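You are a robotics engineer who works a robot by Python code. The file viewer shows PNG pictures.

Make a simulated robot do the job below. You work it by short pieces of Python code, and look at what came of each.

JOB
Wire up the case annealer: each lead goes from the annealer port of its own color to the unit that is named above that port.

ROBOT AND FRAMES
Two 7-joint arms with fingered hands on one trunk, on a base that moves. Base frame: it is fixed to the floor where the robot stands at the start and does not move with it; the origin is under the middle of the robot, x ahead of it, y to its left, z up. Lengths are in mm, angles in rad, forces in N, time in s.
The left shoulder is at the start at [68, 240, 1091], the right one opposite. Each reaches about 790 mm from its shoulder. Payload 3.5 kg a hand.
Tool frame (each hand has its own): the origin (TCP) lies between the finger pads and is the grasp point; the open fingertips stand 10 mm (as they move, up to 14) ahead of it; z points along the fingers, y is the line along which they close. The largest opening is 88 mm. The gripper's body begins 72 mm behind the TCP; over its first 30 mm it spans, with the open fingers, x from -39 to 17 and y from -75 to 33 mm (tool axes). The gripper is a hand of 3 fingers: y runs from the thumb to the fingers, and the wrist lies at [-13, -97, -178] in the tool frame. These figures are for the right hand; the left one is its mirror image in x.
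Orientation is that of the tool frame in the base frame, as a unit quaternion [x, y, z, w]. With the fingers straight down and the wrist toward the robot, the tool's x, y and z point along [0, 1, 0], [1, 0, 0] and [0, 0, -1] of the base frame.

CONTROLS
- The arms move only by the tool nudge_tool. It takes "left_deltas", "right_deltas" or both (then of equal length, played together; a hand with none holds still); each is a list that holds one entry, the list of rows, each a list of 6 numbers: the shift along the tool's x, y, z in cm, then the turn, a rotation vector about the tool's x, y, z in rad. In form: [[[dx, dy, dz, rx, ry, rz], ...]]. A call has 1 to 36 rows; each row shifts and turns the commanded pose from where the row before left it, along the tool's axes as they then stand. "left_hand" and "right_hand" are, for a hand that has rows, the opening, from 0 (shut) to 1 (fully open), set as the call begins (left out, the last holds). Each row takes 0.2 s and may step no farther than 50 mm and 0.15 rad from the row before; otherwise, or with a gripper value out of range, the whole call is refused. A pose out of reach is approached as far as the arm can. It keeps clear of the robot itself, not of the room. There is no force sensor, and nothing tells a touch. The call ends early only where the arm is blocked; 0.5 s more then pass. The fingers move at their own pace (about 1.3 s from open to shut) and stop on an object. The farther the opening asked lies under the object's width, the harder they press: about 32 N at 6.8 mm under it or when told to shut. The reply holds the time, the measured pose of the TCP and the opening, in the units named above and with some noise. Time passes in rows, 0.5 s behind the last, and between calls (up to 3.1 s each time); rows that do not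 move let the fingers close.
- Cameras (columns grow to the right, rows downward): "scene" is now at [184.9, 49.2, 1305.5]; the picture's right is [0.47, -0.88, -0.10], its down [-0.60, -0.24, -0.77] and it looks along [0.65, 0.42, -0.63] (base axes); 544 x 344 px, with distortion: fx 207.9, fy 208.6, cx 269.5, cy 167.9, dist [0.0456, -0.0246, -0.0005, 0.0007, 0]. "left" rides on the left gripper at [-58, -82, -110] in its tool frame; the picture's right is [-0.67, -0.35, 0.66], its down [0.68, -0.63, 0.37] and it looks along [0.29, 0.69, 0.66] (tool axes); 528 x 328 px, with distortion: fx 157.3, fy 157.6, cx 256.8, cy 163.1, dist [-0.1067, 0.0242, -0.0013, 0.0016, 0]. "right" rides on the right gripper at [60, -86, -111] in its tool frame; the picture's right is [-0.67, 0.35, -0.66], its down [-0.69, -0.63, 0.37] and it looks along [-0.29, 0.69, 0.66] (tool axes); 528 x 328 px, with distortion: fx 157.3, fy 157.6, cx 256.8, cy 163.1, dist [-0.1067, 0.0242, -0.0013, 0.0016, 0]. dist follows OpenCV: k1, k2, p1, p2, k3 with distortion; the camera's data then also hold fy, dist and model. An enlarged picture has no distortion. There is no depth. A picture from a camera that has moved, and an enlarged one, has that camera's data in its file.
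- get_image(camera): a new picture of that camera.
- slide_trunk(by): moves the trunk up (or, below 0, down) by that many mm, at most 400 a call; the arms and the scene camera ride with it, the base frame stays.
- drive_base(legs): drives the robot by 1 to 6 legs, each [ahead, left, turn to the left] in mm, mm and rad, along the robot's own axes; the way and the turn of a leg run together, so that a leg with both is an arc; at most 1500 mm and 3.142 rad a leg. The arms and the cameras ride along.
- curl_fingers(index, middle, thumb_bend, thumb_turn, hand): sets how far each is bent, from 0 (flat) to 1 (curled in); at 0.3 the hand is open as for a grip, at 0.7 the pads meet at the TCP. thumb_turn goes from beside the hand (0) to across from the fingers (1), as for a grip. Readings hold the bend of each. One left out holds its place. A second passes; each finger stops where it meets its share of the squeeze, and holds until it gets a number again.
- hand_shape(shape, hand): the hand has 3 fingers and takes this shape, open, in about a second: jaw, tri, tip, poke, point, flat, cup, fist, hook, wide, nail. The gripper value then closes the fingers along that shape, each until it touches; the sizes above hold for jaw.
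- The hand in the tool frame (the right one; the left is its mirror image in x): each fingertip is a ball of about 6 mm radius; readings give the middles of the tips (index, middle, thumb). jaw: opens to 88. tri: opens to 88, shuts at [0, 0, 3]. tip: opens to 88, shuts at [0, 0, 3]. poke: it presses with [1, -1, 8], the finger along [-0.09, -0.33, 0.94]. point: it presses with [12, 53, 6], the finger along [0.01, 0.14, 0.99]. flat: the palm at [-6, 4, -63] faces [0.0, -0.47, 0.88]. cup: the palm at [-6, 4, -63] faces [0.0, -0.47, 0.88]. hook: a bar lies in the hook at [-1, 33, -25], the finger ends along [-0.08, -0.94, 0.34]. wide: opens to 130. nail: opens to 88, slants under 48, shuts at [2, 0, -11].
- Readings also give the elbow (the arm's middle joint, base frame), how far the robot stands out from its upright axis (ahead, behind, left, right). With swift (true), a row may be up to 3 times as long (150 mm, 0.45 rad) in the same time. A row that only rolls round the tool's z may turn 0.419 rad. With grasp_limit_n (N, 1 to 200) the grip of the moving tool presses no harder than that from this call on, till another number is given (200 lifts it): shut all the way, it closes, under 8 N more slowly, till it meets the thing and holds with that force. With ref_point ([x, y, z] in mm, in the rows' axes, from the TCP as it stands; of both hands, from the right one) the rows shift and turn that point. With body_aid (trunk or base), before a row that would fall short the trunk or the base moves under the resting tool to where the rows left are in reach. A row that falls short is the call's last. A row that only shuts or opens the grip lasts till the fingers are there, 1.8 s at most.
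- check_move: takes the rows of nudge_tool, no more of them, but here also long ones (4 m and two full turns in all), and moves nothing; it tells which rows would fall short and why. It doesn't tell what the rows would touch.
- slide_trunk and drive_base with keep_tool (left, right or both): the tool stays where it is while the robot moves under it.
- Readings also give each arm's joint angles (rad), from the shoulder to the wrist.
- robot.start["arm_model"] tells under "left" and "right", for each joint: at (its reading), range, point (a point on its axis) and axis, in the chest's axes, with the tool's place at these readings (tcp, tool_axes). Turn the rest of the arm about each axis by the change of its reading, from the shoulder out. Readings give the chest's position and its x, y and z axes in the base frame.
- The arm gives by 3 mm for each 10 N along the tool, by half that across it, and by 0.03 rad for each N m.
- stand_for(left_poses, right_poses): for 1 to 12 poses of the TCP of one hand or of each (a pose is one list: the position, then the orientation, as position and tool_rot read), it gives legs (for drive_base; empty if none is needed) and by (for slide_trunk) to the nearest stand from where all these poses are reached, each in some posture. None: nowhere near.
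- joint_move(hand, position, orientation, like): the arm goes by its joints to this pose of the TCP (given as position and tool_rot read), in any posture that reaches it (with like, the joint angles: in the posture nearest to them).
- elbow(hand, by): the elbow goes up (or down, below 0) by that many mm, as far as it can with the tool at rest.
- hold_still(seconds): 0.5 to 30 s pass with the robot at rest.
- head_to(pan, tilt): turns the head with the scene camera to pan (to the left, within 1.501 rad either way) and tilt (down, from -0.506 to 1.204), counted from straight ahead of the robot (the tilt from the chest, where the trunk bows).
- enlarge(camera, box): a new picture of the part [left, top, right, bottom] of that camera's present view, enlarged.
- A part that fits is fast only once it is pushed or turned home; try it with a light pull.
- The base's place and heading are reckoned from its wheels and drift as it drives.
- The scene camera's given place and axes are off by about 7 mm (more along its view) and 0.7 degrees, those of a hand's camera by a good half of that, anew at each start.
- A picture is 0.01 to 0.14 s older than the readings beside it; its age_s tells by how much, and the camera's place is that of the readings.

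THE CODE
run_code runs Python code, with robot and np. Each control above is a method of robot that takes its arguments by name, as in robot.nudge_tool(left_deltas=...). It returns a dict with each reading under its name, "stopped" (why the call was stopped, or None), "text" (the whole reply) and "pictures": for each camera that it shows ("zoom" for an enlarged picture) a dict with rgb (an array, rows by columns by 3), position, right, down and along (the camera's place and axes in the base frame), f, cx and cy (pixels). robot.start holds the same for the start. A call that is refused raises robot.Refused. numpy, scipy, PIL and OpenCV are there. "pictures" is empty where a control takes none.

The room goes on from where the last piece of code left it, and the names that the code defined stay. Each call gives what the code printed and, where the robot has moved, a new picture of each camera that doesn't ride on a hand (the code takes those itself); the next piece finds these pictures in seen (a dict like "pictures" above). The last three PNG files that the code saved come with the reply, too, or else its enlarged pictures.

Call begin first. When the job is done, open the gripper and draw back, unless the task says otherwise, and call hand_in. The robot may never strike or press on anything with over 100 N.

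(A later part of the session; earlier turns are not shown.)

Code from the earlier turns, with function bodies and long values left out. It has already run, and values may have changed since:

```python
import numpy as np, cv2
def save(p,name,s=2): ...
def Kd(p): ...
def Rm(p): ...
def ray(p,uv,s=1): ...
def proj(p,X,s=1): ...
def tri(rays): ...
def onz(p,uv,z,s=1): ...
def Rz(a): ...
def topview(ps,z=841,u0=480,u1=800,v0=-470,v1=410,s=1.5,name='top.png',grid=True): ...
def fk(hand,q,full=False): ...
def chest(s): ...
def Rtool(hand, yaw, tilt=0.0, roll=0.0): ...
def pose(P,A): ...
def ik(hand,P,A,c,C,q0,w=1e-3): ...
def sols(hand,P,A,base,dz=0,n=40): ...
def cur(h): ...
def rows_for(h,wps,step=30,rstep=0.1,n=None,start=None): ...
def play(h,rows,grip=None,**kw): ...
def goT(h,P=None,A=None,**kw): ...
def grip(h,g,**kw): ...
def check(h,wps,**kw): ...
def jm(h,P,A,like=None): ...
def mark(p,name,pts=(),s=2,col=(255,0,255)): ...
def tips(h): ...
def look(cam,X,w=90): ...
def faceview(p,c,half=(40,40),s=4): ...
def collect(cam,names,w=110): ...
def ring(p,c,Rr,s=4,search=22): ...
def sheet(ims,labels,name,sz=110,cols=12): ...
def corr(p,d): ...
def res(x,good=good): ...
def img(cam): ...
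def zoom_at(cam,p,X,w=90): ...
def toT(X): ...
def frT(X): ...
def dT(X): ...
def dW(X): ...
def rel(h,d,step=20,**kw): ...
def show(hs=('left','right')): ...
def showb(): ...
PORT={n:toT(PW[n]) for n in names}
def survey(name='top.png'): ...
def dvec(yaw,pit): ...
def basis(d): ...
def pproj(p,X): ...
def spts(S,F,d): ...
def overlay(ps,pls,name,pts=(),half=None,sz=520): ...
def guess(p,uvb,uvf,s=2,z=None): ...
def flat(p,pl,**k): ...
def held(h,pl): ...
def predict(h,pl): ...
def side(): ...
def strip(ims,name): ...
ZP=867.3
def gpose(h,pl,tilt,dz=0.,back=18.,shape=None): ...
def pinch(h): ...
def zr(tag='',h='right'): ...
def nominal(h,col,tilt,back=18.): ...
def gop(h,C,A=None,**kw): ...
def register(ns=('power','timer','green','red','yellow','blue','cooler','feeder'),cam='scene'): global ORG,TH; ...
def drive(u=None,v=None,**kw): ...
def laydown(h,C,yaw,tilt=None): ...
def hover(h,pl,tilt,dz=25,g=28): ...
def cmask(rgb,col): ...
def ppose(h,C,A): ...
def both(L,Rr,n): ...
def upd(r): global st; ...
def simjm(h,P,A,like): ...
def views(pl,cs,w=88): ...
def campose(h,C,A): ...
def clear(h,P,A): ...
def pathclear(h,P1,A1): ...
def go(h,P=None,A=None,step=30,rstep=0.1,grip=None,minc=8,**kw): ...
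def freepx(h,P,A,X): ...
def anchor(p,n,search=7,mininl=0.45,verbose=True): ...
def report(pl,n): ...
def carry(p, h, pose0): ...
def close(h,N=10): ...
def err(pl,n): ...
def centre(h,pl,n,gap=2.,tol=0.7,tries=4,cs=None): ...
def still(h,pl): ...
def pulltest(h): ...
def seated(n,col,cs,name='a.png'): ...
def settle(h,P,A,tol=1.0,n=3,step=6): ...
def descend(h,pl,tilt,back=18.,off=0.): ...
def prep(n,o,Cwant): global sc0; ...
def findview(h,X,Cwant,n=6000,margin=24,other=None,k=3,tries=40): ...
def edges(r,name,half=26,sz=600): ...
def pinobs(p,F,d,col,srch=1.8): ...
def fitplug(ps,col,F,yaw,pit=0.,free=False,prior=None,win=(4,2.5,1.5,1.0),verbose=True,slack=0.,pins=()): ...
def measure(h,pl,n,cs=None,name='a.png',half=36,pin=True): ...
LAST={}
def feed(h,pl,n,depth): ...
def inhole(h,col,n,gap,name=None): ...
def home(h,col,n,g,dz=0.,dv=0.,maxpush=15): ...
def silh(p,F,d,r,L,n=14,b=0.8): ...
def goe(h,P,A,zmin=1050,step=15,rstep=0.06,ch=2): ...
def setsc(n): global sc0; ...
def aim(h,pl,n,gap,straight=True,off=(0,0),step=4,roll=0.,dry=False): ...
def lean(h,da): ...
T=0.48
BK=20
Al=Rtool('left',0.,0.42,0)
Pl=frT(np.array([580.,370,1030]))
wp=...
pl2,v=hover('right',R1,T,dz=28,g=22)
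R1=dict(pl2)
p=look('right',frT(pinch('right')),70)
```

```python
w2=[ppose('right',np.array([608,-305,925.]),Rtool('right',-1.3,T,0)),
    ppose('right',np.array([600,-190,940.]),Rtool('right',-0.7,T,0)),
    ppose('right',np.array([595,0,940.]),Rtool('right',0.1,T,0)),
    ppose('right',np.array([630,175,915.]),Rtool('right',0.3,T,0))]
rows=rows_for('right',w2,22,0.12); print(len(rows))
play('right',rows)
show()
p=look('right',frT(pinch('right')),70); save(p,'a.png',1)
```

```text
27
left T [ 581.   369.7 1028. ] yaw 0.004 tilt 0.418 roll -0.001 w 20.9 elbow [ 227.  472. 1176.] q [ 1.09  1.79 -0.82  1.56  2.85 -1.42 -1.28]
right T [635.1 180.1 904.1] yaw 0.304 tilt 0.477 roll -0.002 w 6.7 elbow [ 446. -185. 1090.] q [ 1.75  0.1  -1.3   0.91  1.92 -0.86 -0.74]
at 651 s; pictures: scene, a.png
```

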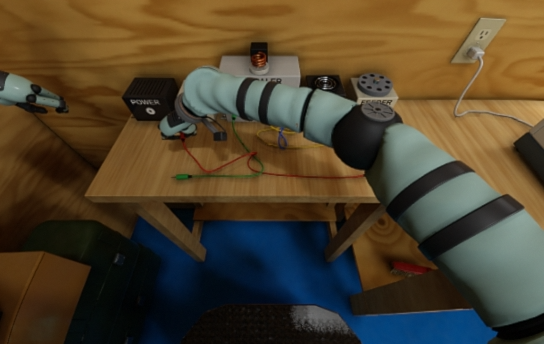

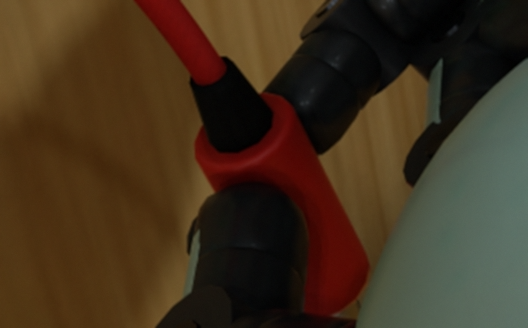

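```python
laydown('right',[632,178],0.3,T)
goe('right',*ppose('right',np.array([590,20,1000.]),Rtool('right',0.25,0.9,0.15)),zmin=1040)
show()
_=survey('a.png')
```

```text
down [635.6 178.9 869.2] [3.4, 8.1, -10.3] [2.9, -13.4, -11.3] 6.7
open [632.5 177.4 868.8] [2.8, 20.1, -11.6] [1.2, -21.6, -12.0] 28.4
left T [ 578.9  370.1 1028. ] yaw 0.004 tilt 0.418 roll -0.001 w 20.9 elbow [ 227.  473. 1176.] q [ 1.1   1.79 -0.82  1.56  2.86 -1.43 -1.28]
right T [598.9  23.5 993.7] yaw 0.061 tilt 0.881 roll 0.150 w 28.4 elbow [ 447. -402. 1105.] q [ 1.6   0.83 -1.25  1.99  0.94 -0.66  0.04]
at 663 s; pictures: scene, a.png
```

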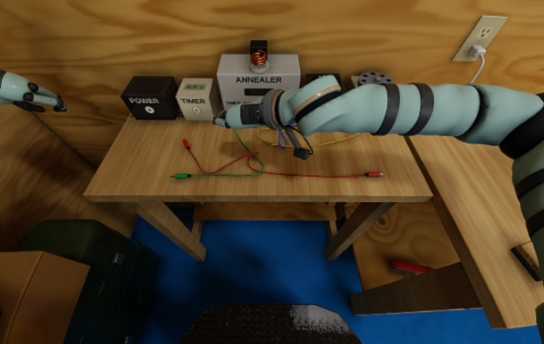

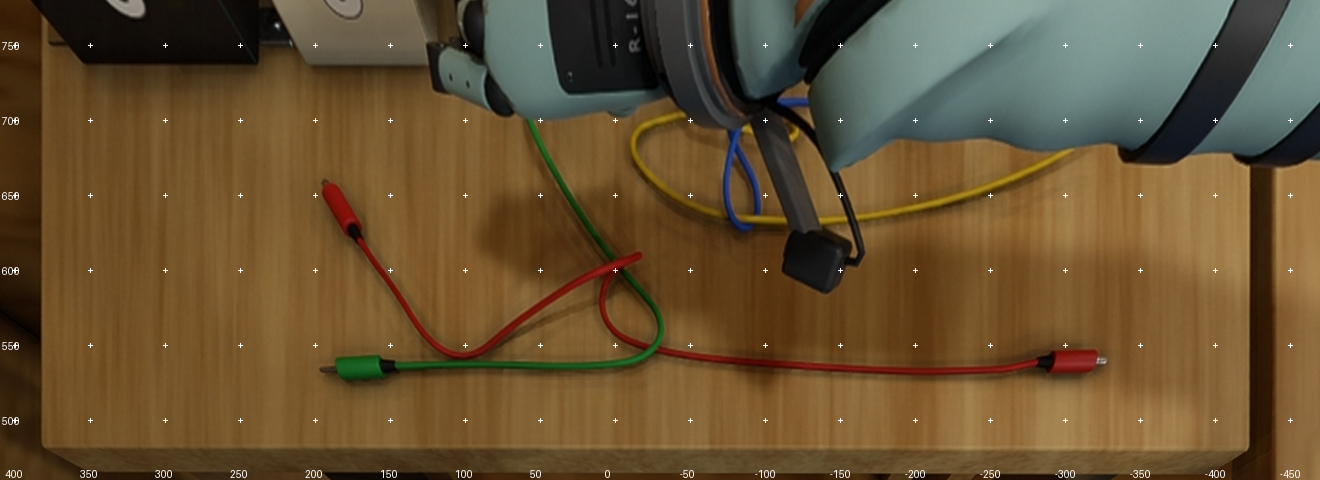

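```python
rel('right',[-10,-70,0])
rel('left',[-20,-60,0])
r=drive(u=145,v=15)
register()
show()
p=look('scene',frT(np.array([640,180,867.])),100)
R1=flat(p,dict(col='red',F=np.array([654,189,ZP]),yaw=0.52))
overlay([p],R1,'a.png')
Ao=Rtool('right',0.242,1.034,0.218)
check('right',[(frT(np.array([670,40,990.])),Ao),(frT(np.array([686,169,980.])),Ao)])
wpl=[gpose('left',R1,T,55,BK),gpose('left',R1,T,0,BK),gpose('left',R1,T,40,BK),ppose('left',np.array([680,299,905.]),Rtool('left',0,T,0)),ppose('left',np.array([722,299,900.]),Rtool('left',0,T,0))]
check('left',wpl)
```

```text
reg ['power', 'timer'] [-0.039 -0.531  0.   ] 0.3983 res 0.02
base [142.429   9.641] 0.003 chest z 1100.7 t 667.5
left T [ 626.   374.4 1029.8] yaw 0.007 tilt 0.418 roll -0.000 w 20.9 elbow [ 279.  534. 1187.] q [ 1.08  1.85 -0.78  1.81  2.76 -1.23 -1.18]
right T [658.   17.5 995.4] yaw 0.063 tilt 0.890 roll 0.148 w 28.4 elbow [ 478. -401. 1122.] q [ 1.55  1.07 -1.26  2.14  0.98 -0.55 -0.06]
red F [650.95 188.65 867.3 ] yaw 0.538 pit 0.003  n [67] med 0.06 sd [0.17 0.12 0.01 0.01 0.01] 
every row is in reach
right fingertips at the last pose, as now bent (base frame): [[548.0, 431.0, 987.0], [549.0, 398.0, 1005.0], [571.0, 399.0, 980.0]]
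every row is in reach
left fingertips at the last pose, as now bent (base frame): [[556.0, 539.0, 899.0], [544.0, 554.0, 929.0], [544.0, 569.0, 899.0]]
at 668 s; pictures: scene, a.png
```

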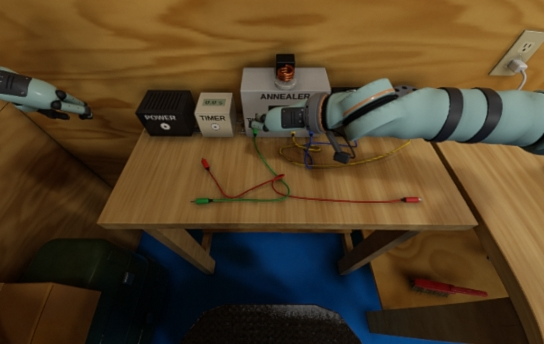

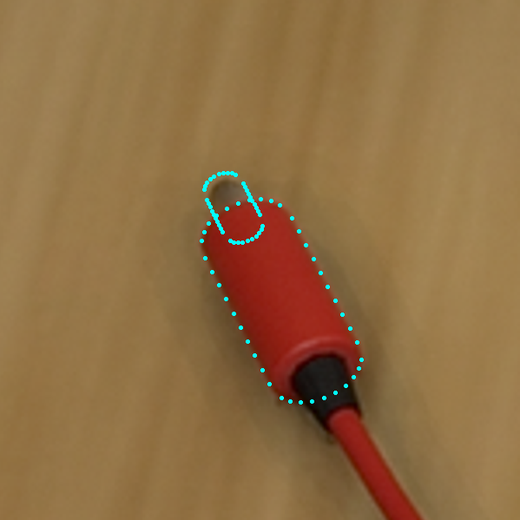

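```python
grip('right',21/88)
goe('right',frT(np.array([672,40,990.])),Ao,zmin=1040)
goe('right',frT(np.array([686,169,980.])),Ao,zmin=1040)
show()
setsc('power')
p=look('right',frT(PORT['power']),88);q=anchor(p,'power');LAST['right']=q['position']-p['position'];print(LAST['right'])
save(p,'a.png',2)
print(toT(q['position']))
```

```text
elbow 1039 -> 1090
left T [ 625.2  372.9 1028.9] yaw 0.007 tilt 0.418 roll -0.000 w 20.9 elbow [ 279.  534. 1189.] q [ 1.08  1.85 -0.78  1.81  2.76 -1.24 -1.18]
right T [684.7 168.9 979.3] yaw -0.092 tilt 0.994 roll 0.212 w 20.8 elbow [ 534. -265. 1088.] q [ 1.62  0.56 -1.34  1.78  0.47 -0.65  0.38]
 anchor scene power [ 0.  -0.2  0. ] r 11.2 inl 1.00
 anchor right power [ 0.  -2.4 -1.8] r 11.2 inl 1.00
[-1.236  0.794  2.114]
[578.634  59.738 975.264]
at 676 s; pictures: scene, a.png
```

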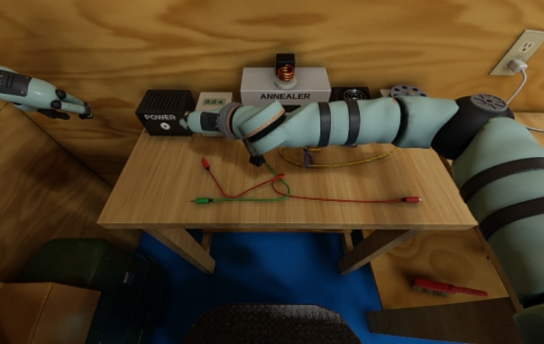

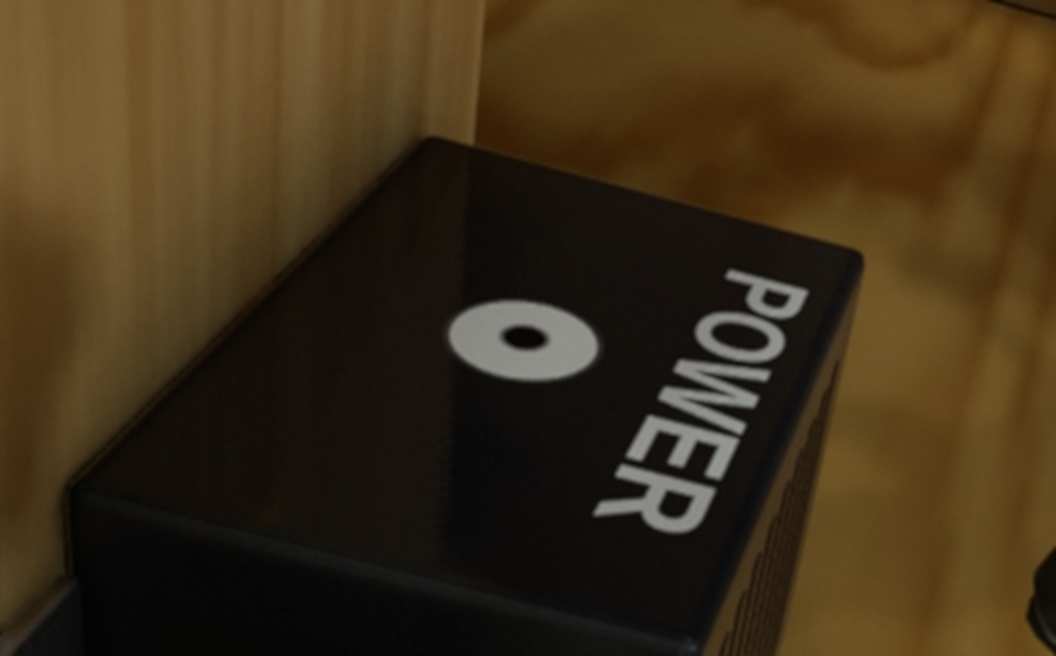

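```python
for y in (0.4,0.5,0.58):
    Ao=Rtool('right',y,1.06,0.218)
    print(y,clear('right',frT(np.array([684,169,985.])),Ao),clear('right',frT(np.array([660,20,995.])),Ao))
Ao=Rtool('right',0.52,1.06,0.218)
goe('right',frT(np.array([684,169,982.])),Ao,zmin=1040)
show()
p=look('right',frT(PORT['power']),88);q=anchor(p,'power');LAST['right']=q['position']-p['position'];print(LAST['right'])
save(p,'a.png',1)
print(toT(q['position']))
```

```text
0.4 (73.5, 'thenar', 'annealer') (95.9, 'thenar', 'annealer')
0.5 (66.3, 'thenar', 'annealer') (89.2, 'thenar', 'annealer')
0.58 (60.4, 'thenar', 'annealer') (83.6, 'thenar', 'annealer')
left T [ 625.4  373.4 1028.8] yaw 0.007 tilt 0.418 roll -0.000 w 20.9 elbow [ 280.  538. 1187.] q [ 1.08  1.85 -0.78  1.81  2.76 -1.24 -1.18]
right T [685.4 168.  982.1] yaw 0.145 tilt 1.018 roll 0.220 w 20.8 elbow [ 533. -276. 1116.] q [ 1.72  0.64 -1.48  1.69  0.43 -0.14  0.18]
 anchor right power [ 0.  -1.  -1.6] r 11.3 inl 1.00
[-0.433  0.458  1.716]
[610.592  36.786 975.185]
at 678 s; pictures: scene, a.png
```

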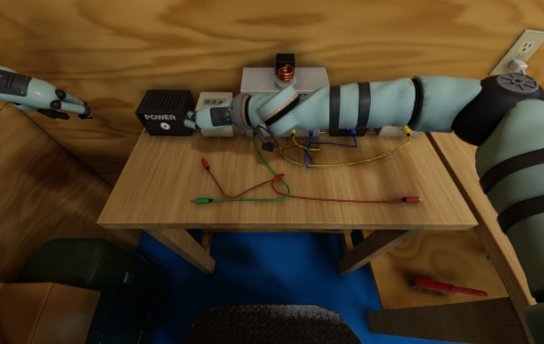

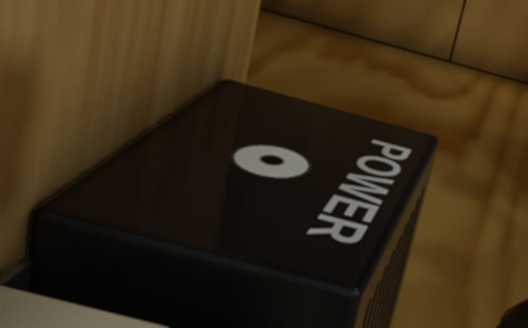

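```python
OBS=(frT(np.array([684,169,982.])),Ao)
goe('right',frT(np.array([672,30,990.])),Ao,zmin=1040)
goe('left',*gpose('left',R1,T,55,BK),zmin=1040)
pl2,v=hover('left',R1,T,dz=28,g=22)
show()
print(R1['F'],pl2['F'],R1['yaw'],pl2['yaw'])
R1n=dict(pl2); R1n['F']=(R1['F']+pl2['F'])/2
check('right',[OBS])
```

```text
red F [652.04 188.24 867.3 ] yaw 0.544 pit 0.004  n [67] med 0.08 sd [0.22 0.15 0.01 0.01 0.01] 
left T [639.2 184.4 886. ] yaw 0.537 tilt 0.486 roll -0.003 w 21.6 elbow [ 408.  492. 1070.] q [ 1.13  1.26 -1.02  2.28  1.09 -1.18  0.58]
left T [639.2 184.4 886. ] yaw 0.537 tilt 0.486 roll -0.003 w 21.6 elbow [ 408.  492. 1070.] q [ 1.13  1.26 -1.02  2.28  1.09 -1.18  0.58]
right T [672.5  31.9 989.9] yaw 0.149 tilt 1.024 roll 0.217 w 20.8 elbow [ 479. -395. 1144.] q [ 1.66  1.07 -1.52  1.97  0.37  0.04  0.11]
[650.954 188.652 867.3  ] [652.039 188.239 867.3  ] 0.5377287250132442 0.5443479628424008
every row is in reach
right fingertips at the last pose, as now bent (base frame): [[546.0, 421.0, 990.0], [552.0, 390.0, 1007.0], [571.0, 400.0, 983.0]]
at 689 s; pictures: scene, 1592_zoom.png
```

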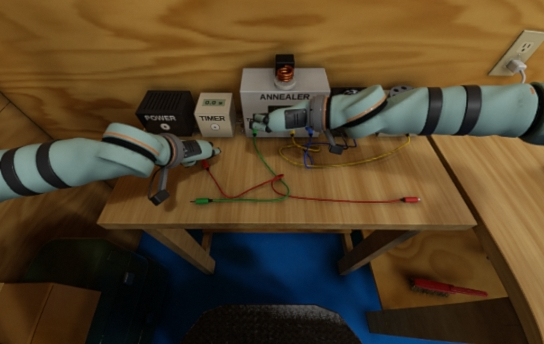

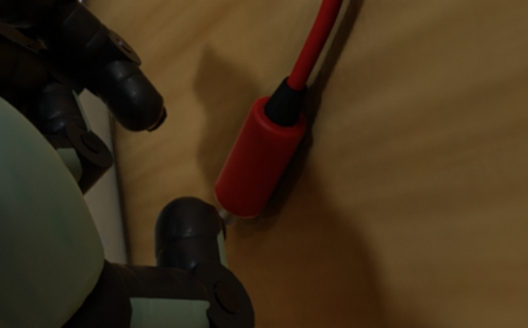

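```python
descend('left',R1n,T,BK)
close('left',10)
rel('left',[0,0,12],step=6)
zr('lift','left')
p=look('left',frT(pinch('left')),70); save(p,'a.png',1)
show()
```

```text
down [634.7 179.  867.7] [-2.3, 16.9, -10.9] [-1.3, -17.3, -11.6] 22.0
  aim [634.4 178.1 867.3]
shut [634.6 178.6 868. ] [-3.8, 8.7, -10.7] [-2.0, -12.0, -12.3] 8.3
t 693.1
lift [634.4 179.5 879.1] [-3.0, 9.2, -10.3] [-2.9, -12.6, -11.8] 7.8
left T [640.5 182.7 869.9] yaw 0.548 tilt 0.472 roll -0.001 w 7.8 elbow [ 410.  490. 1058.] q [ 1.1   1.23 -1.03  2.26  1.05 -1.17  0.59]
right T [671.9  31.3 990.5] yaw 0.149 tilt 1.024 roll 0.217 w 20.8 elbow [ 479. -395. 1144.] q [ 1.66  1.07 -1.52  1.97  0.37  0.04  0.11]
at 694 s; pictures: scene, a.png
```

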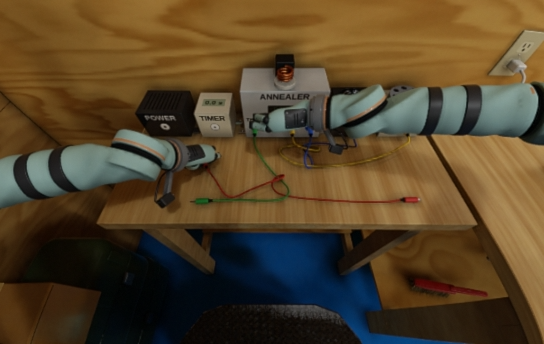

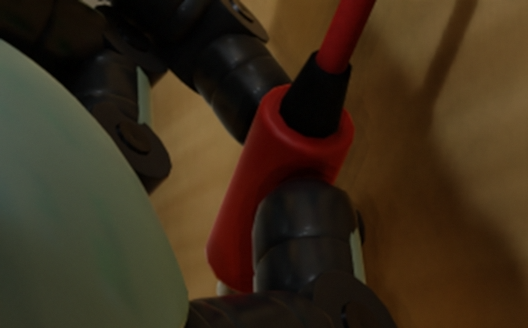

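```python
wpl=[ppose('left',np.array([645,200,905.]),Rtool('left',0.45,T,0)),ppose('left',np.array([675,299,902.]),Rtool('left',0,T,0))]
play('left',rows_for('left',wpl,22,0.12))
go('right',*OBS,step=35)
pl=nominal('left','red',T,BK)
aim('left',pl,'power',9,step=8)
pl=measure('left',pl,'power')
show()
```

```text
pin [(2, 'off 0.45 w 2.80 sc 0.86 ratio 5.9')]
red F [719.68 299.35 903.76] yaw 0.041 pit 0.128  n [46, 16, 34] med 0.05 sd [0.27 0.52 0.23 0.01 0.  ] off [0.7 1.9 0.4 0.3 0.1 0. ]
  slack [1.0, 0.4, 0.15] vs predicted [-1.7  1.2  2.4] 0.041 0.123
tip-port [-11.13   0.84   3.14] front-port [-20.54   0.46   1.93] yaw 0.041 pit 0.128
left T [709.  296.7 892.7] yaw -0.001 tilt 0.484 roll -0.001 w 8.3 elbow [ 377.  515. 1094.] q [ 1.07  1.41 -0.93  1.7   2.25 -0.92 -1.17]
right T [684.9 169.4 981.5] yaw 0.157 tilt 1.018 roll 0.216 w 20.8 elbow [ 533. -279. 1119.] q [ 1.72  0.63 -1.48  1.68  0.43 -0.13  0.18]
at 700 s; pictures: scene, a.png
```

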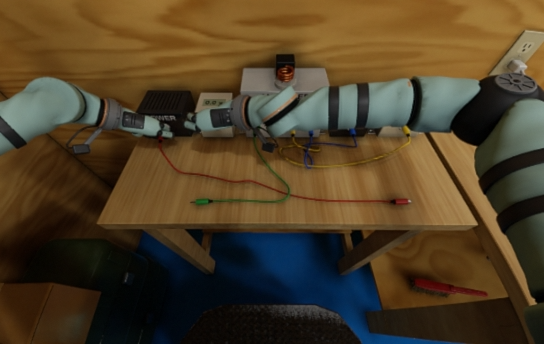

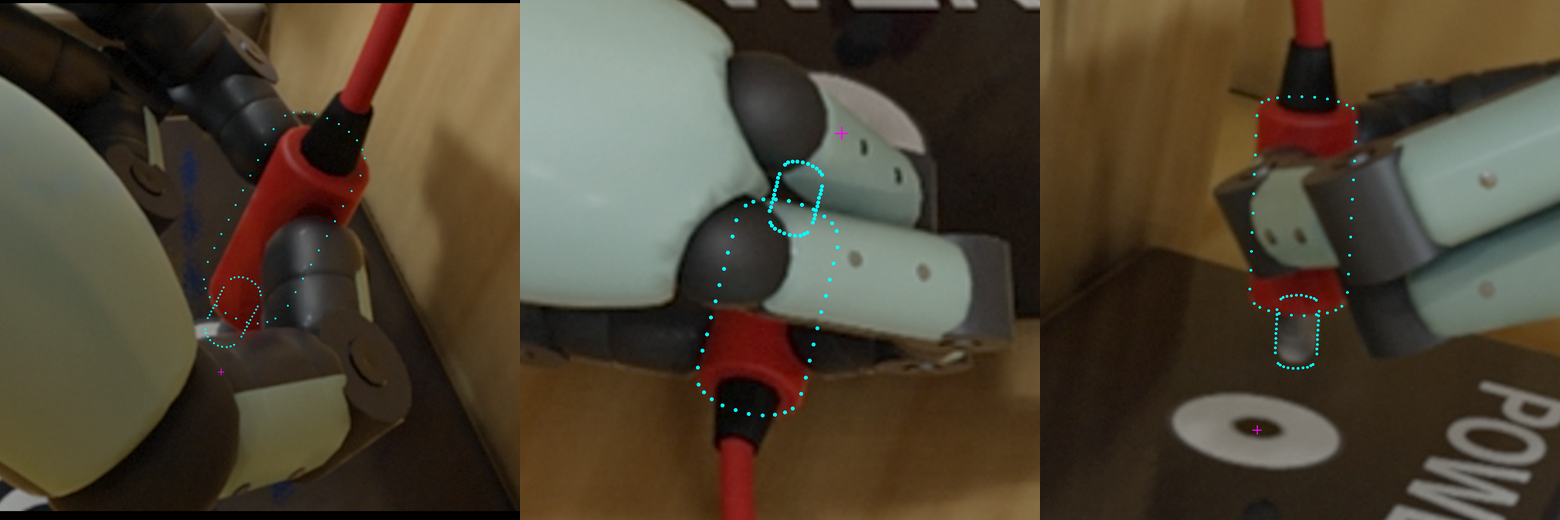

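```python
aim('left',pl,'power',4)
pl=measure('left',pl,'power')
show(); print(clear('left',*cur('left')))
```

```text
pin [(2, 'off 0.10 w 2.80 sc 1.00 ratio 5.1')]
red F [725.79 298.46 902.29] yaw 0.006 pit 0.020  n [45, 24, 38] med 0.06 sd [0.28 0.51 0.22 0.01 0.  ] off [-0.6  1.7  0.1  0.4  0.   0. ]
  slack [1.0, 0.4, 0.15] vs predicted [-0.8  0.2  0.4] 0.007 0.024
tip-port [-4.94 -0.37  0.65] front-port [-14.44  -0.43   0.46] yaw 0.006 pit 0.020
left T [714.5 296.1 892.3] yaw -0.041 tilt 0.353 roll 0.002 w 8.3 elbow [ 398.  503. 1087.] q [ 1.15  1.33 -0.96  1.56  2.39 -1.14 -1.13]
right T [684.9 169.3 981.5] yaw 0.157 tilt 1.018 roll 0.216 w 20.8 elbow [ 533. -279. 1119.] q [ 1.72  0.63 -1.48  1.68  0.43 -0.13  0.18]
(28.0, 'thenar', 'power')
at 701 s; pictures: scene, a.png
```

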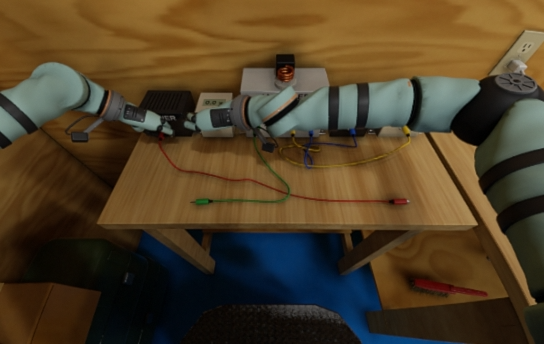

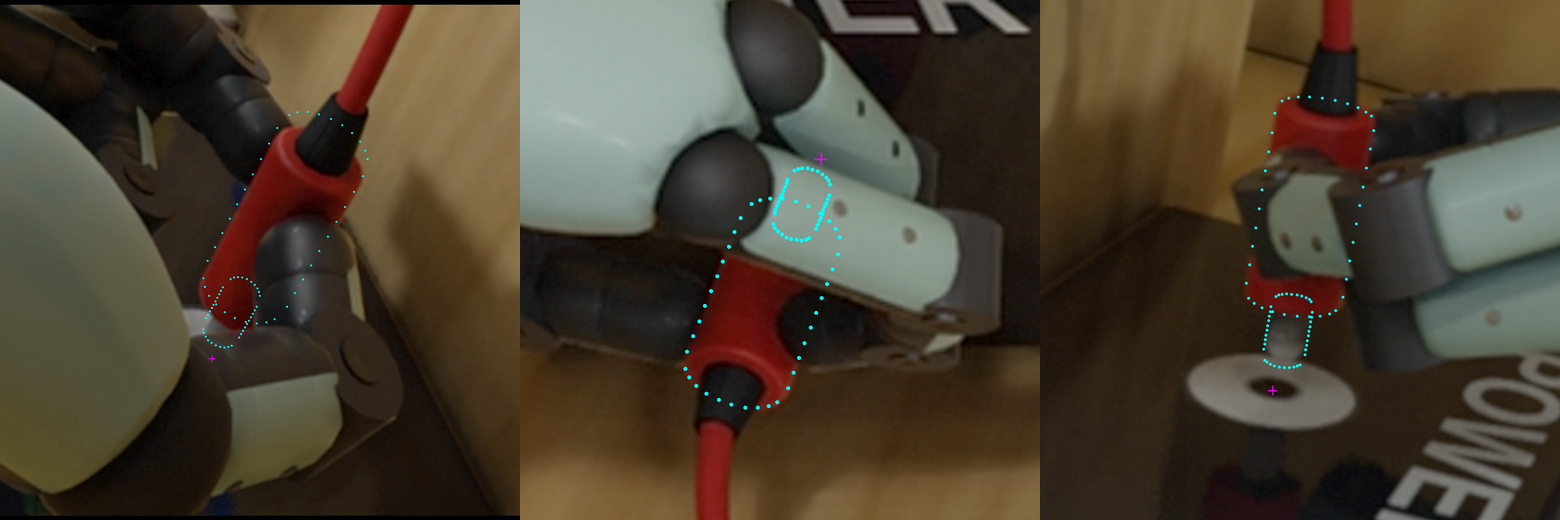

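```python
pl=feed('left',pl,'power',5)
g=inhole('left','red','power',4.5,'a.png')
show(); print(clear('left',*cur('left')))
```

```text
pin [(2, 'off -0.30 w 2.65 sc 0.97 ratio 5.1')]
red F [728.7  298.83 902.51] yaw 0.000 pit 0.008  n [45, 26, 39] med 0.07 sd [0.28 0.5  0.22 0.01 0.  ] off [-0.4  1.3  0.1  0.4  0.   0. ]
  slack [1.0, 0.4, 0.15] vs predicted [ 0.5  0.3 -0.5] 0.004 0.009
tip-port [-2.02 -0.06  0.76] front-port [-11.52  -0.06   0.68] yaw 0.000 pit 0.008
  pin [(2, 'off 0.20 w 2.80 sc 1.21 ratio 6.0')]
red F [728.81 299.95 901.5 ] yaw 0.002 pit 0.013  n [45, 27, 39] med 0.07 sd [0.28 0.5  0.22 0.01 0.  ] off [-0.5  0.8 -0.1  0.4  0.   0. ]
  slack [1.0, 0.4, 0.15] vs predicted [ 1.  -0.9  0.2] 0.002 0.003
tip-port [-1.91  1.08 -0.2 ] front-port [-11.41   1.06  -0.32] yaw 0.002 pit 0.013
  pin [(2, 'off 0.25 w 2.80 sc 1.06 ratio 6.9')]
red F [728.04 297.78 901.74] yaw -0.002 pit 0.017  n [44, 25, 39] med 0.06 sd [0.28 0.5  0.22 0.01 0.  ] off [0.3 1.5 0.2 0.4 0.1 0. ]
  slack [1.0, 0.4, 0.15] vs predicted [-1.1  0.5 -0.1] -0.004 0.004
tip-port [-2.68 -1.13  0.08] front-port [-12.18  -1.11  -0.09] yaw -0.002 pit 0.017
  pin [(2, 'off 0.20 w 2.80 sc 1.19 ratio 5.2')]
red F [728.44 299.24 901.93] yaw -0.002 pit 0.024  n [45, 25, 39] med 0.06 sd [0.28 0.5  0.22 0.01 0.  ] off [-0.1  1.3  0.1  0.4  0.   0. ]
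  slack [1.0, 0.4, 0.15] vs predicted [ 0.5 -0.9 -0. ] -0.0 0.007
tip-port [-2.28  0.33  0.33] front-port [-11.78   0.35   0.1 ] yaw -0.002 pit 0.024
fed [716.1 299.3 902.4] [-3.0, 9.2, -10.3] [-2.7, -12.0, -12.0] 8.4
red F [733.04 299.57 901.94] yaw -0.023 pit 0.021  n [45, 28, 40] med 0.07 sd [0.29 0.49 0.3  0.01 0.01] off [-0.2  1.1  0.1  0.3  0.   0. ]
  slack [1.0, 0.4, 0.15] vs predicted [-1.1 -0.2  0.2] -0.021 -0.004
tip-port [2.31 0.46 0.31] front-port [-7.18  0.68  0.12] yaw -0.023 pit 0.021
t 705.5
  gap 7.41 yaw -0.027 pit 0.016 pinch [-24.1   0.4   0.6] w 8.4
left T [721.7 298.5 892.4] yaw -0.049 tilt 0.334 roll 0.004 w 8.4 elbow [ 408.  493. 1085.] q [ 1.17  1.29 -0.96  1.49  2.41 -1.2  -1.13]
right T [684.4 169.4 981.8] yaw 0.152 tilt 1.020 roll 0.218 w 20.8 elbow [ 531. -277. 1121.] q [ 1.72  0.63 -1.48  1.68  0.43 -0.13  0.18]
(19.5, 'thenar', 'power')
at 706 s; pictures: scene, b.png, a.png
```

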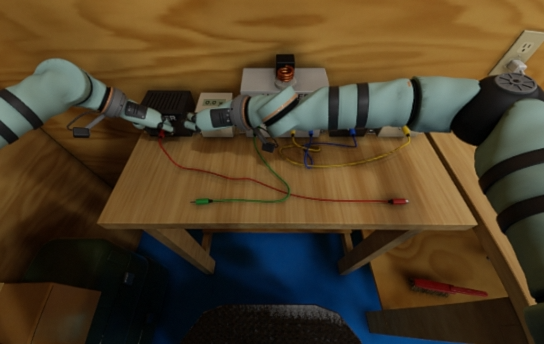

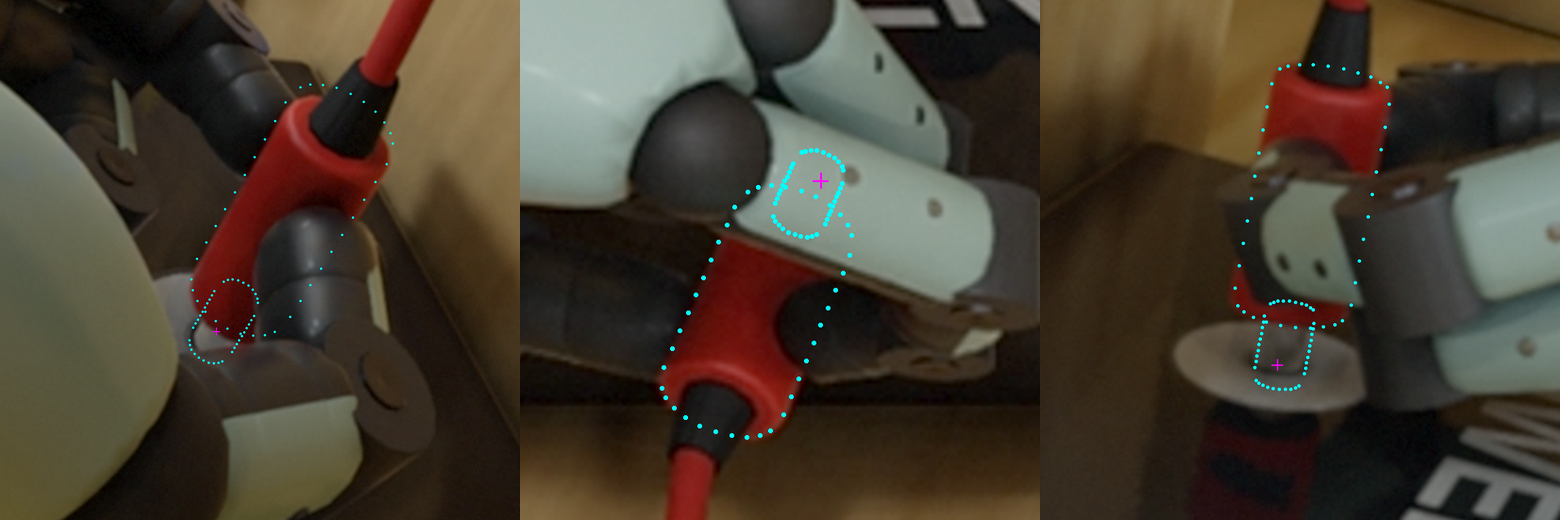

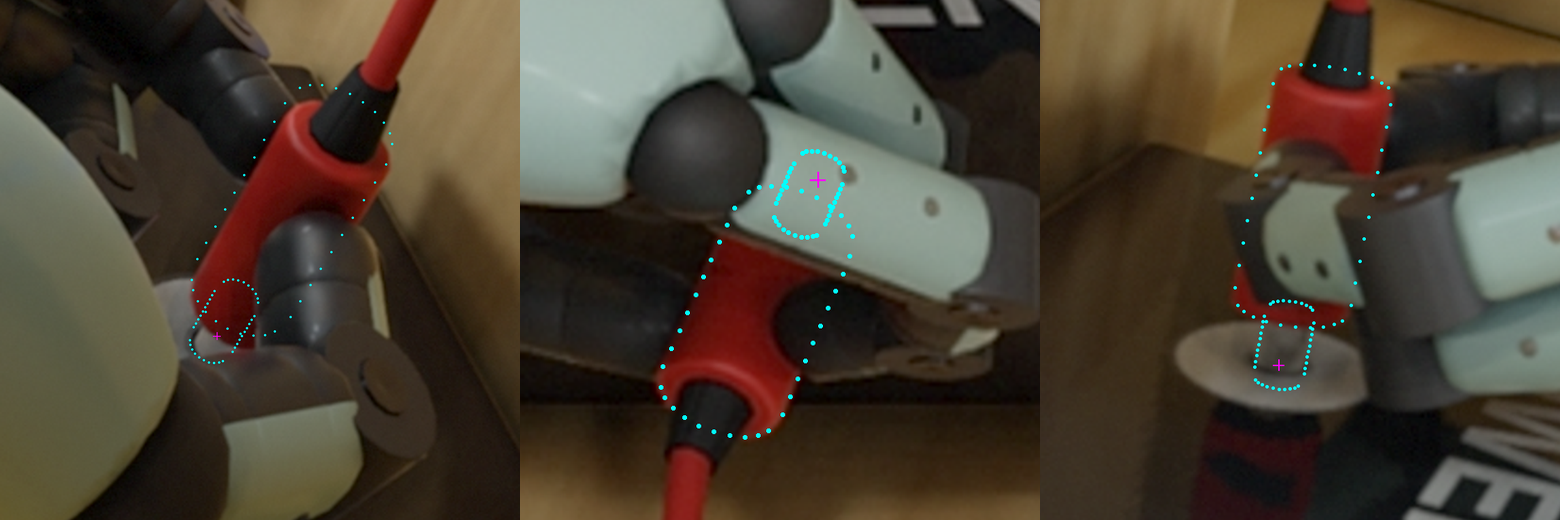

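```python
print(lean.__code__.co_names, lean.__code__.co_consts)
rel('left',[3,0,0],step=1.5,minc=2)
g=inhole('left','red','power',5,'a.png')
show(); print(clear('left',*cur('left')))
```

```text
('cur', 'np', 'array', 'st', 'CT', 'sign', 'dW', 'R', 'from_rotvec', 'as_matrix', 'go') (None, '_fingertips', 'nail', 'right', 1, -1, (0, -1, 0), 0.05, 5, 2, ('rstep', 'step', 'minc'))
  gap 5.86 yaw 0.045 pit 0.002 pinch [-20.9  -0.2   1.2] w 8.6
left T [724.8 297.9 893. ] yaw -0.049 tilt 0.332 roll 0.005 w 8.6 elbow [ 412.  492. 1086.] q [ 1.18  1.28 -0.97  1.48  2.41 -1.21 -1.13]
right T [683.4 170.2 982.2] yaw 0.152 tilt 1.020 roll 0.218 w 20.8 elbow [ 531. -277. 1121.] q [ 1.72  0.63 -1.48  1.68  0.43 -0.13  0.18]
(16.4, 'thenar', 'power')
at 706 s; pictures: scene, a.png
```

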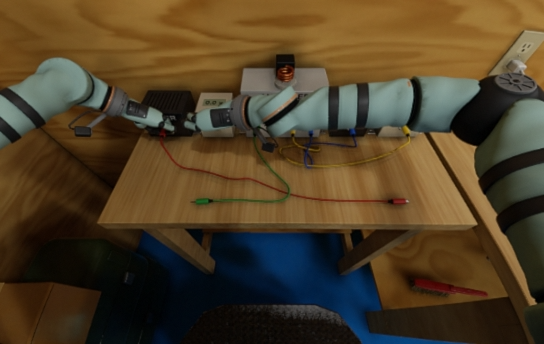

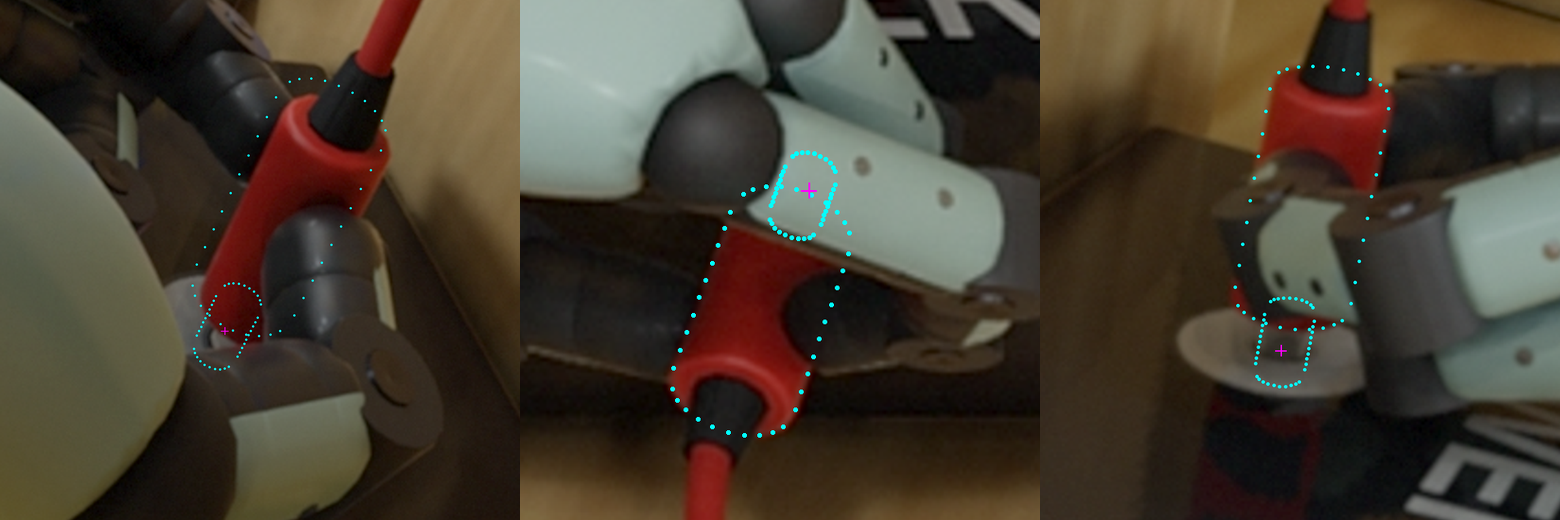

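```python
lean('left',0.12)
g=inhole('left','red','power',5.8)
lean('left',0.12)
g=inhole('left','red','power',5.8,'a.png')
show(); print(clear('left',*cur('left')))
```

```text
gap 5.53 yaw -0.011 pit -0.003 pinch [-19.9  -1.9   0.1] w 8.6
  gap 5.36 yaw -0.035 pit -0.019 pinch [-21.3  -0.6   0.6] w 8.5
left T [726.7 297.4 894. ] yaw -0.047 tilt 0.570 roll 0.004 w 8.5 elbow [ 381.  510. 1080.] q [ 1.05  1.37 -0.9   1.64  2.27 -0.9  -1.32]
right T [684.  170.2 982. ] yaw 0.152 tilt 1.020 roll 0.218 w 20.8 elbow [ 533. -276. 1123.] q [ 1.72  0.63 -1.48  1.68  0.43 -0.13  0.18]
(27.7, 'thenar', 'power')
at 708 s; pictures: scene, a.png
```

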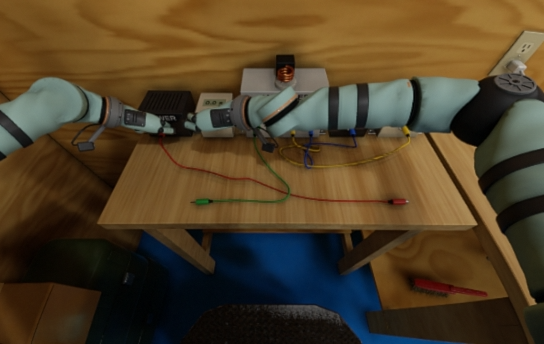

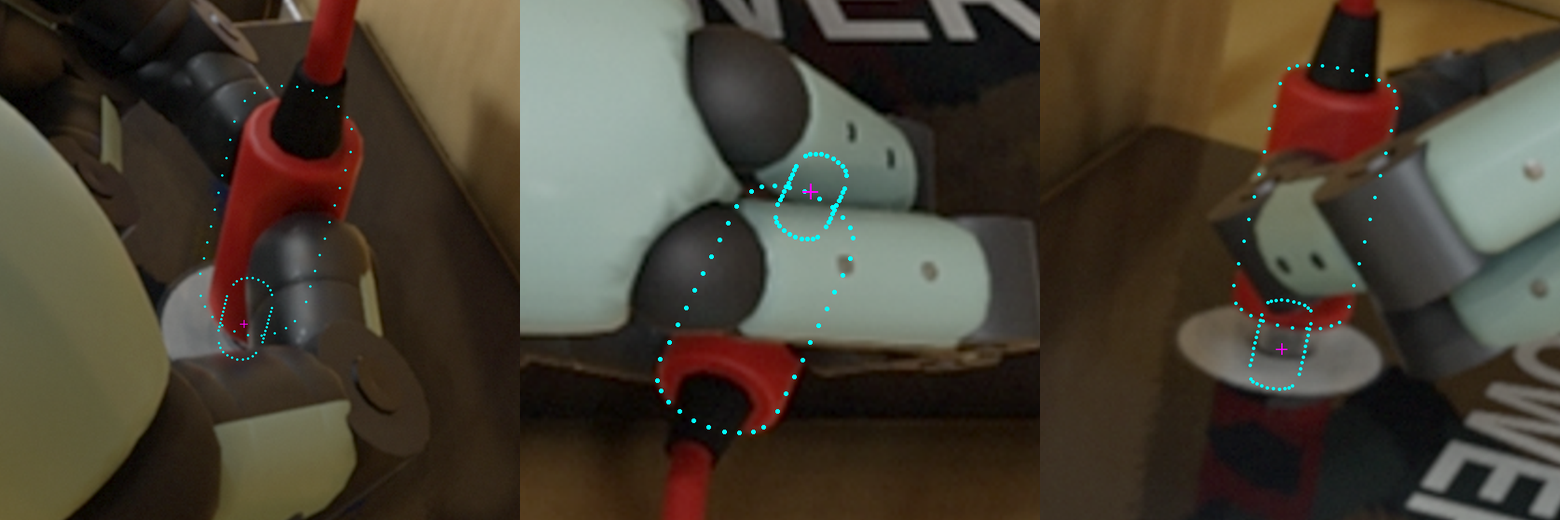

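```python
grip('left',0.,grasp_limit_n=30)
g=5.3
for d in (4,3,2,2):
    rel('left',[d,0,0],step=1.5,minc=1.5)
    g=inhole('left','red','power',max(g-d*0.8,0.3),'a.png')
    if g<0.9: break
show()
```

```text
gap 4.35 yaw -0.036 pit 0.001 pinch [-19.7  -0.1   0.3] w 6.1
  gap -0.02 yaw -0.020 pit 0.000 pinch [-15.5  -0.    1.1] w 6.0
left T [732.5 298.  894.5] yaw -0.048 tilt 0.565 roll 0.003 w 6.0 elbow [ 385.  510. 1082.] q [ 1.06  1.35 -0.9   1.61  2.28 -0.92 -1.32]
right T [683.4 170.2 982.2] yaw 0.152 tilt 1.020 roll 0.218 w 20.8 elbow [ 531. -277. 1118.] q [ 1.72  0.63 -1.48  1.68  0.43 -0.13  0.17]
at 710 s; pictures: scene, a.png
```

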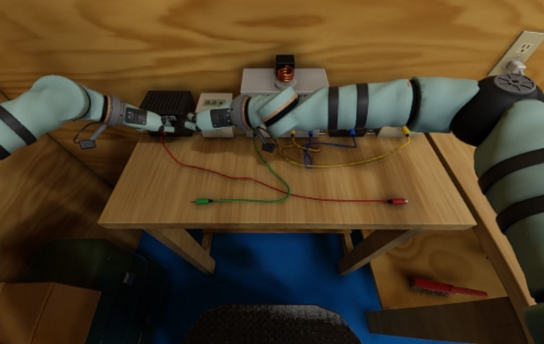

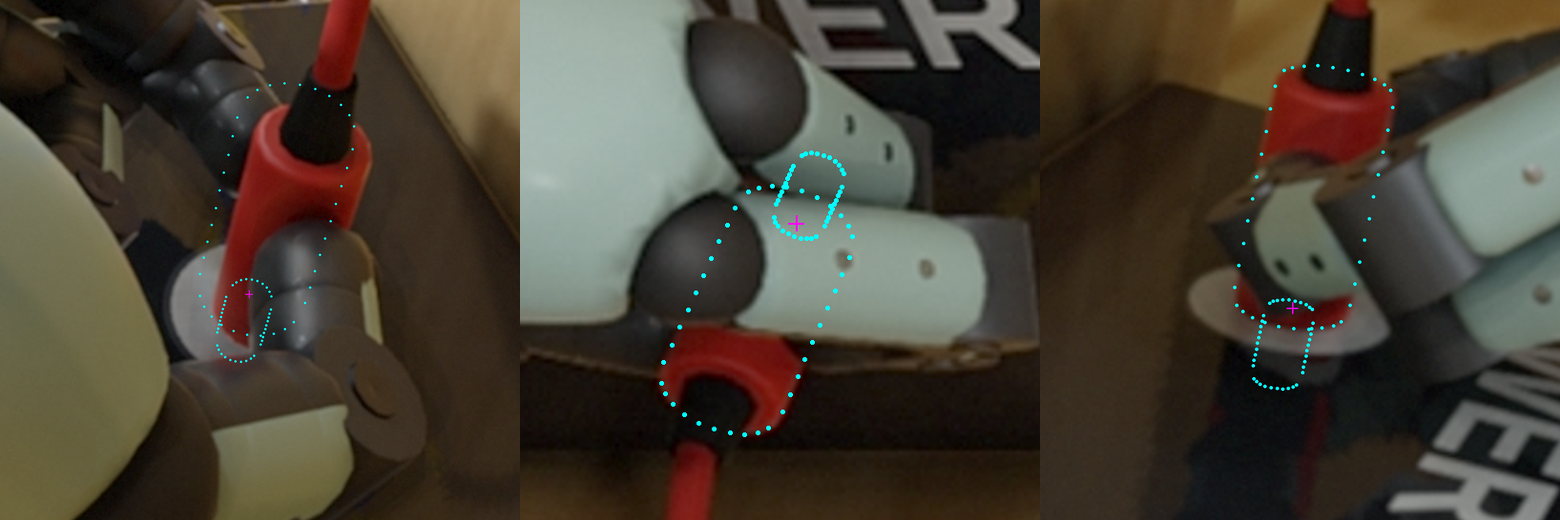

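```python
rel('left',[-1.5,0,0],step=1.5,minc=1.5)
pulltest('left')
rel('left',[-12,0,35],minc=1.5)
rel('left',[-45,50,40])
_=seated('power','red',('scene','left','right'))
show()
```

```text
light [725.7 299.  902.7] [-2.7, 9.4, -9.6] [-2.3, -13.0, -11.7] 8.8
pulled [721.4 298.3 901.7] [-2.7, 9.4, -9.6] [-2.3, -13.0, -11.7] 8.5
open [720.9 298.5 901.5] [-1.9, 16.3, -10.9] [-1.8, -16.8, -12.7] 21.4
red F [740.19 299.03 901.74] yaw -0.038 pit 0.014  n [67, 66, 65] med 0.11 sd [0.15 0.14 0.13 0.01 0.01] off [-0.  -0.1  0.1 -0.  -0.   0. ]
power [0.15, 0.15, 0.15] gap 0.03
left T [672.4 346.5 969.4] yaw -0.047 tilt 0.572 roll 0.004 w 20.9 elbow [ 313.  537. 1142.] q [ 0.95  1.67 -0.75  1.8   2.54 -0.98 -1.37]
right T [683.3 170.2 982.1] yaw 0.152 tilt 1.018 roll 0.219 w 20.8 elbow [ 533. -276. 1118.] q [ 1.72  0.63 -1.48  1.68  0.43 -0.13  0.17]
at 718 s; pictures: scene, a.png
```

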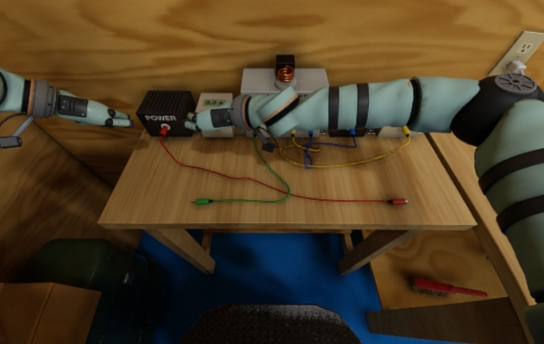

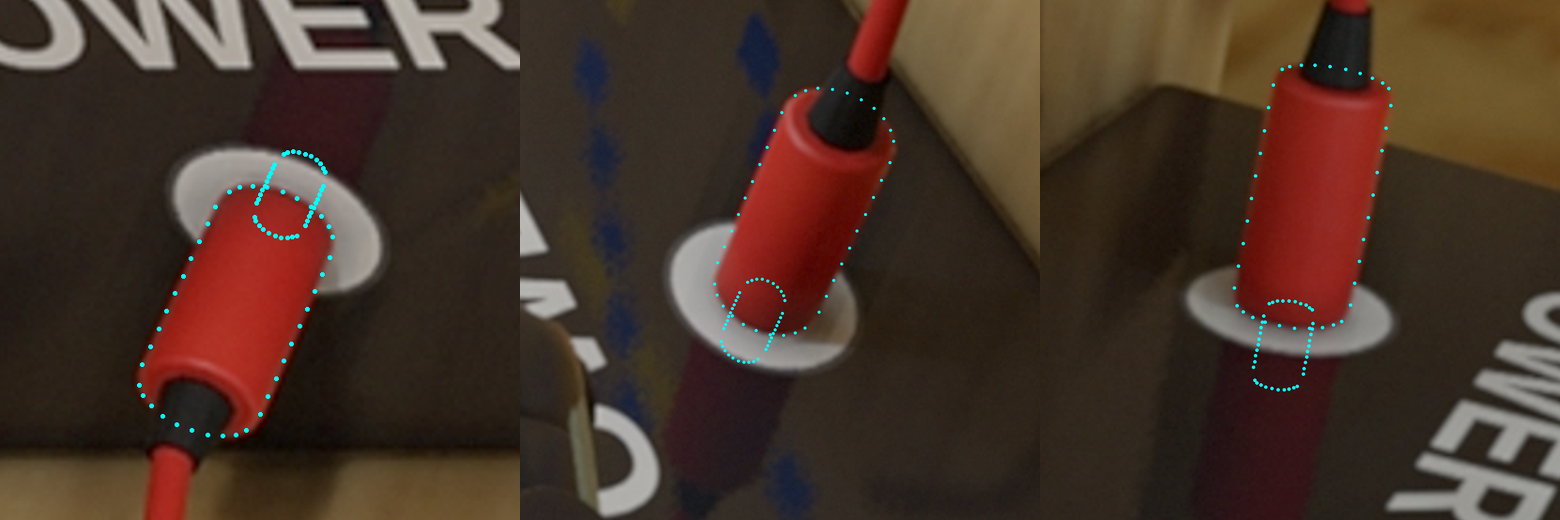

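```python
goe('right',frT(np.array([680,34,988.])),Ao,zmin=1040)
r=drive(u=60,v=-10)
register()
show()
_=survey('a.png')
p=look('scene',frT(np.array([537,170,867.])),100)
G2=flat(p,dict(col='green',F=np.array([535,184,ZP]),yaw=1.6))
overlay([p],G2,'b.png')
```

```text
reg ['power', 'timer', 'green', 'red'] [ 0.731 -0.136  0.   ] 0.3998 res 0.17
base [57.568 -3.445] -0.004 chest z 1102.9 t 724.7
left T [588.8 321.6 968.9] yaw -0.055 tilt 0.569 roll 0.006 w 20.9 elbow [ 236.  514. 1144.] q [ 0.95  1.67 -0.75  1.8   2.54 -0.99 -1.37]
right T [596.8   8.4 988.8] yaw 0.147 tilt 1.019 roll 0.217 w 20.8 elbow [ 394. -414. 1147.] q [ 1.67  1.06 -1.54  1.93  0.35  0.09  0.11]
green F [532.79 183.07 867.3 ] yaw 1.636 pit -0.000  n [66] med 0.04 sd [0.15 0.12 0.01 0.01 0.01]
at 725 s; pictures: scene, a.png, b.png
```

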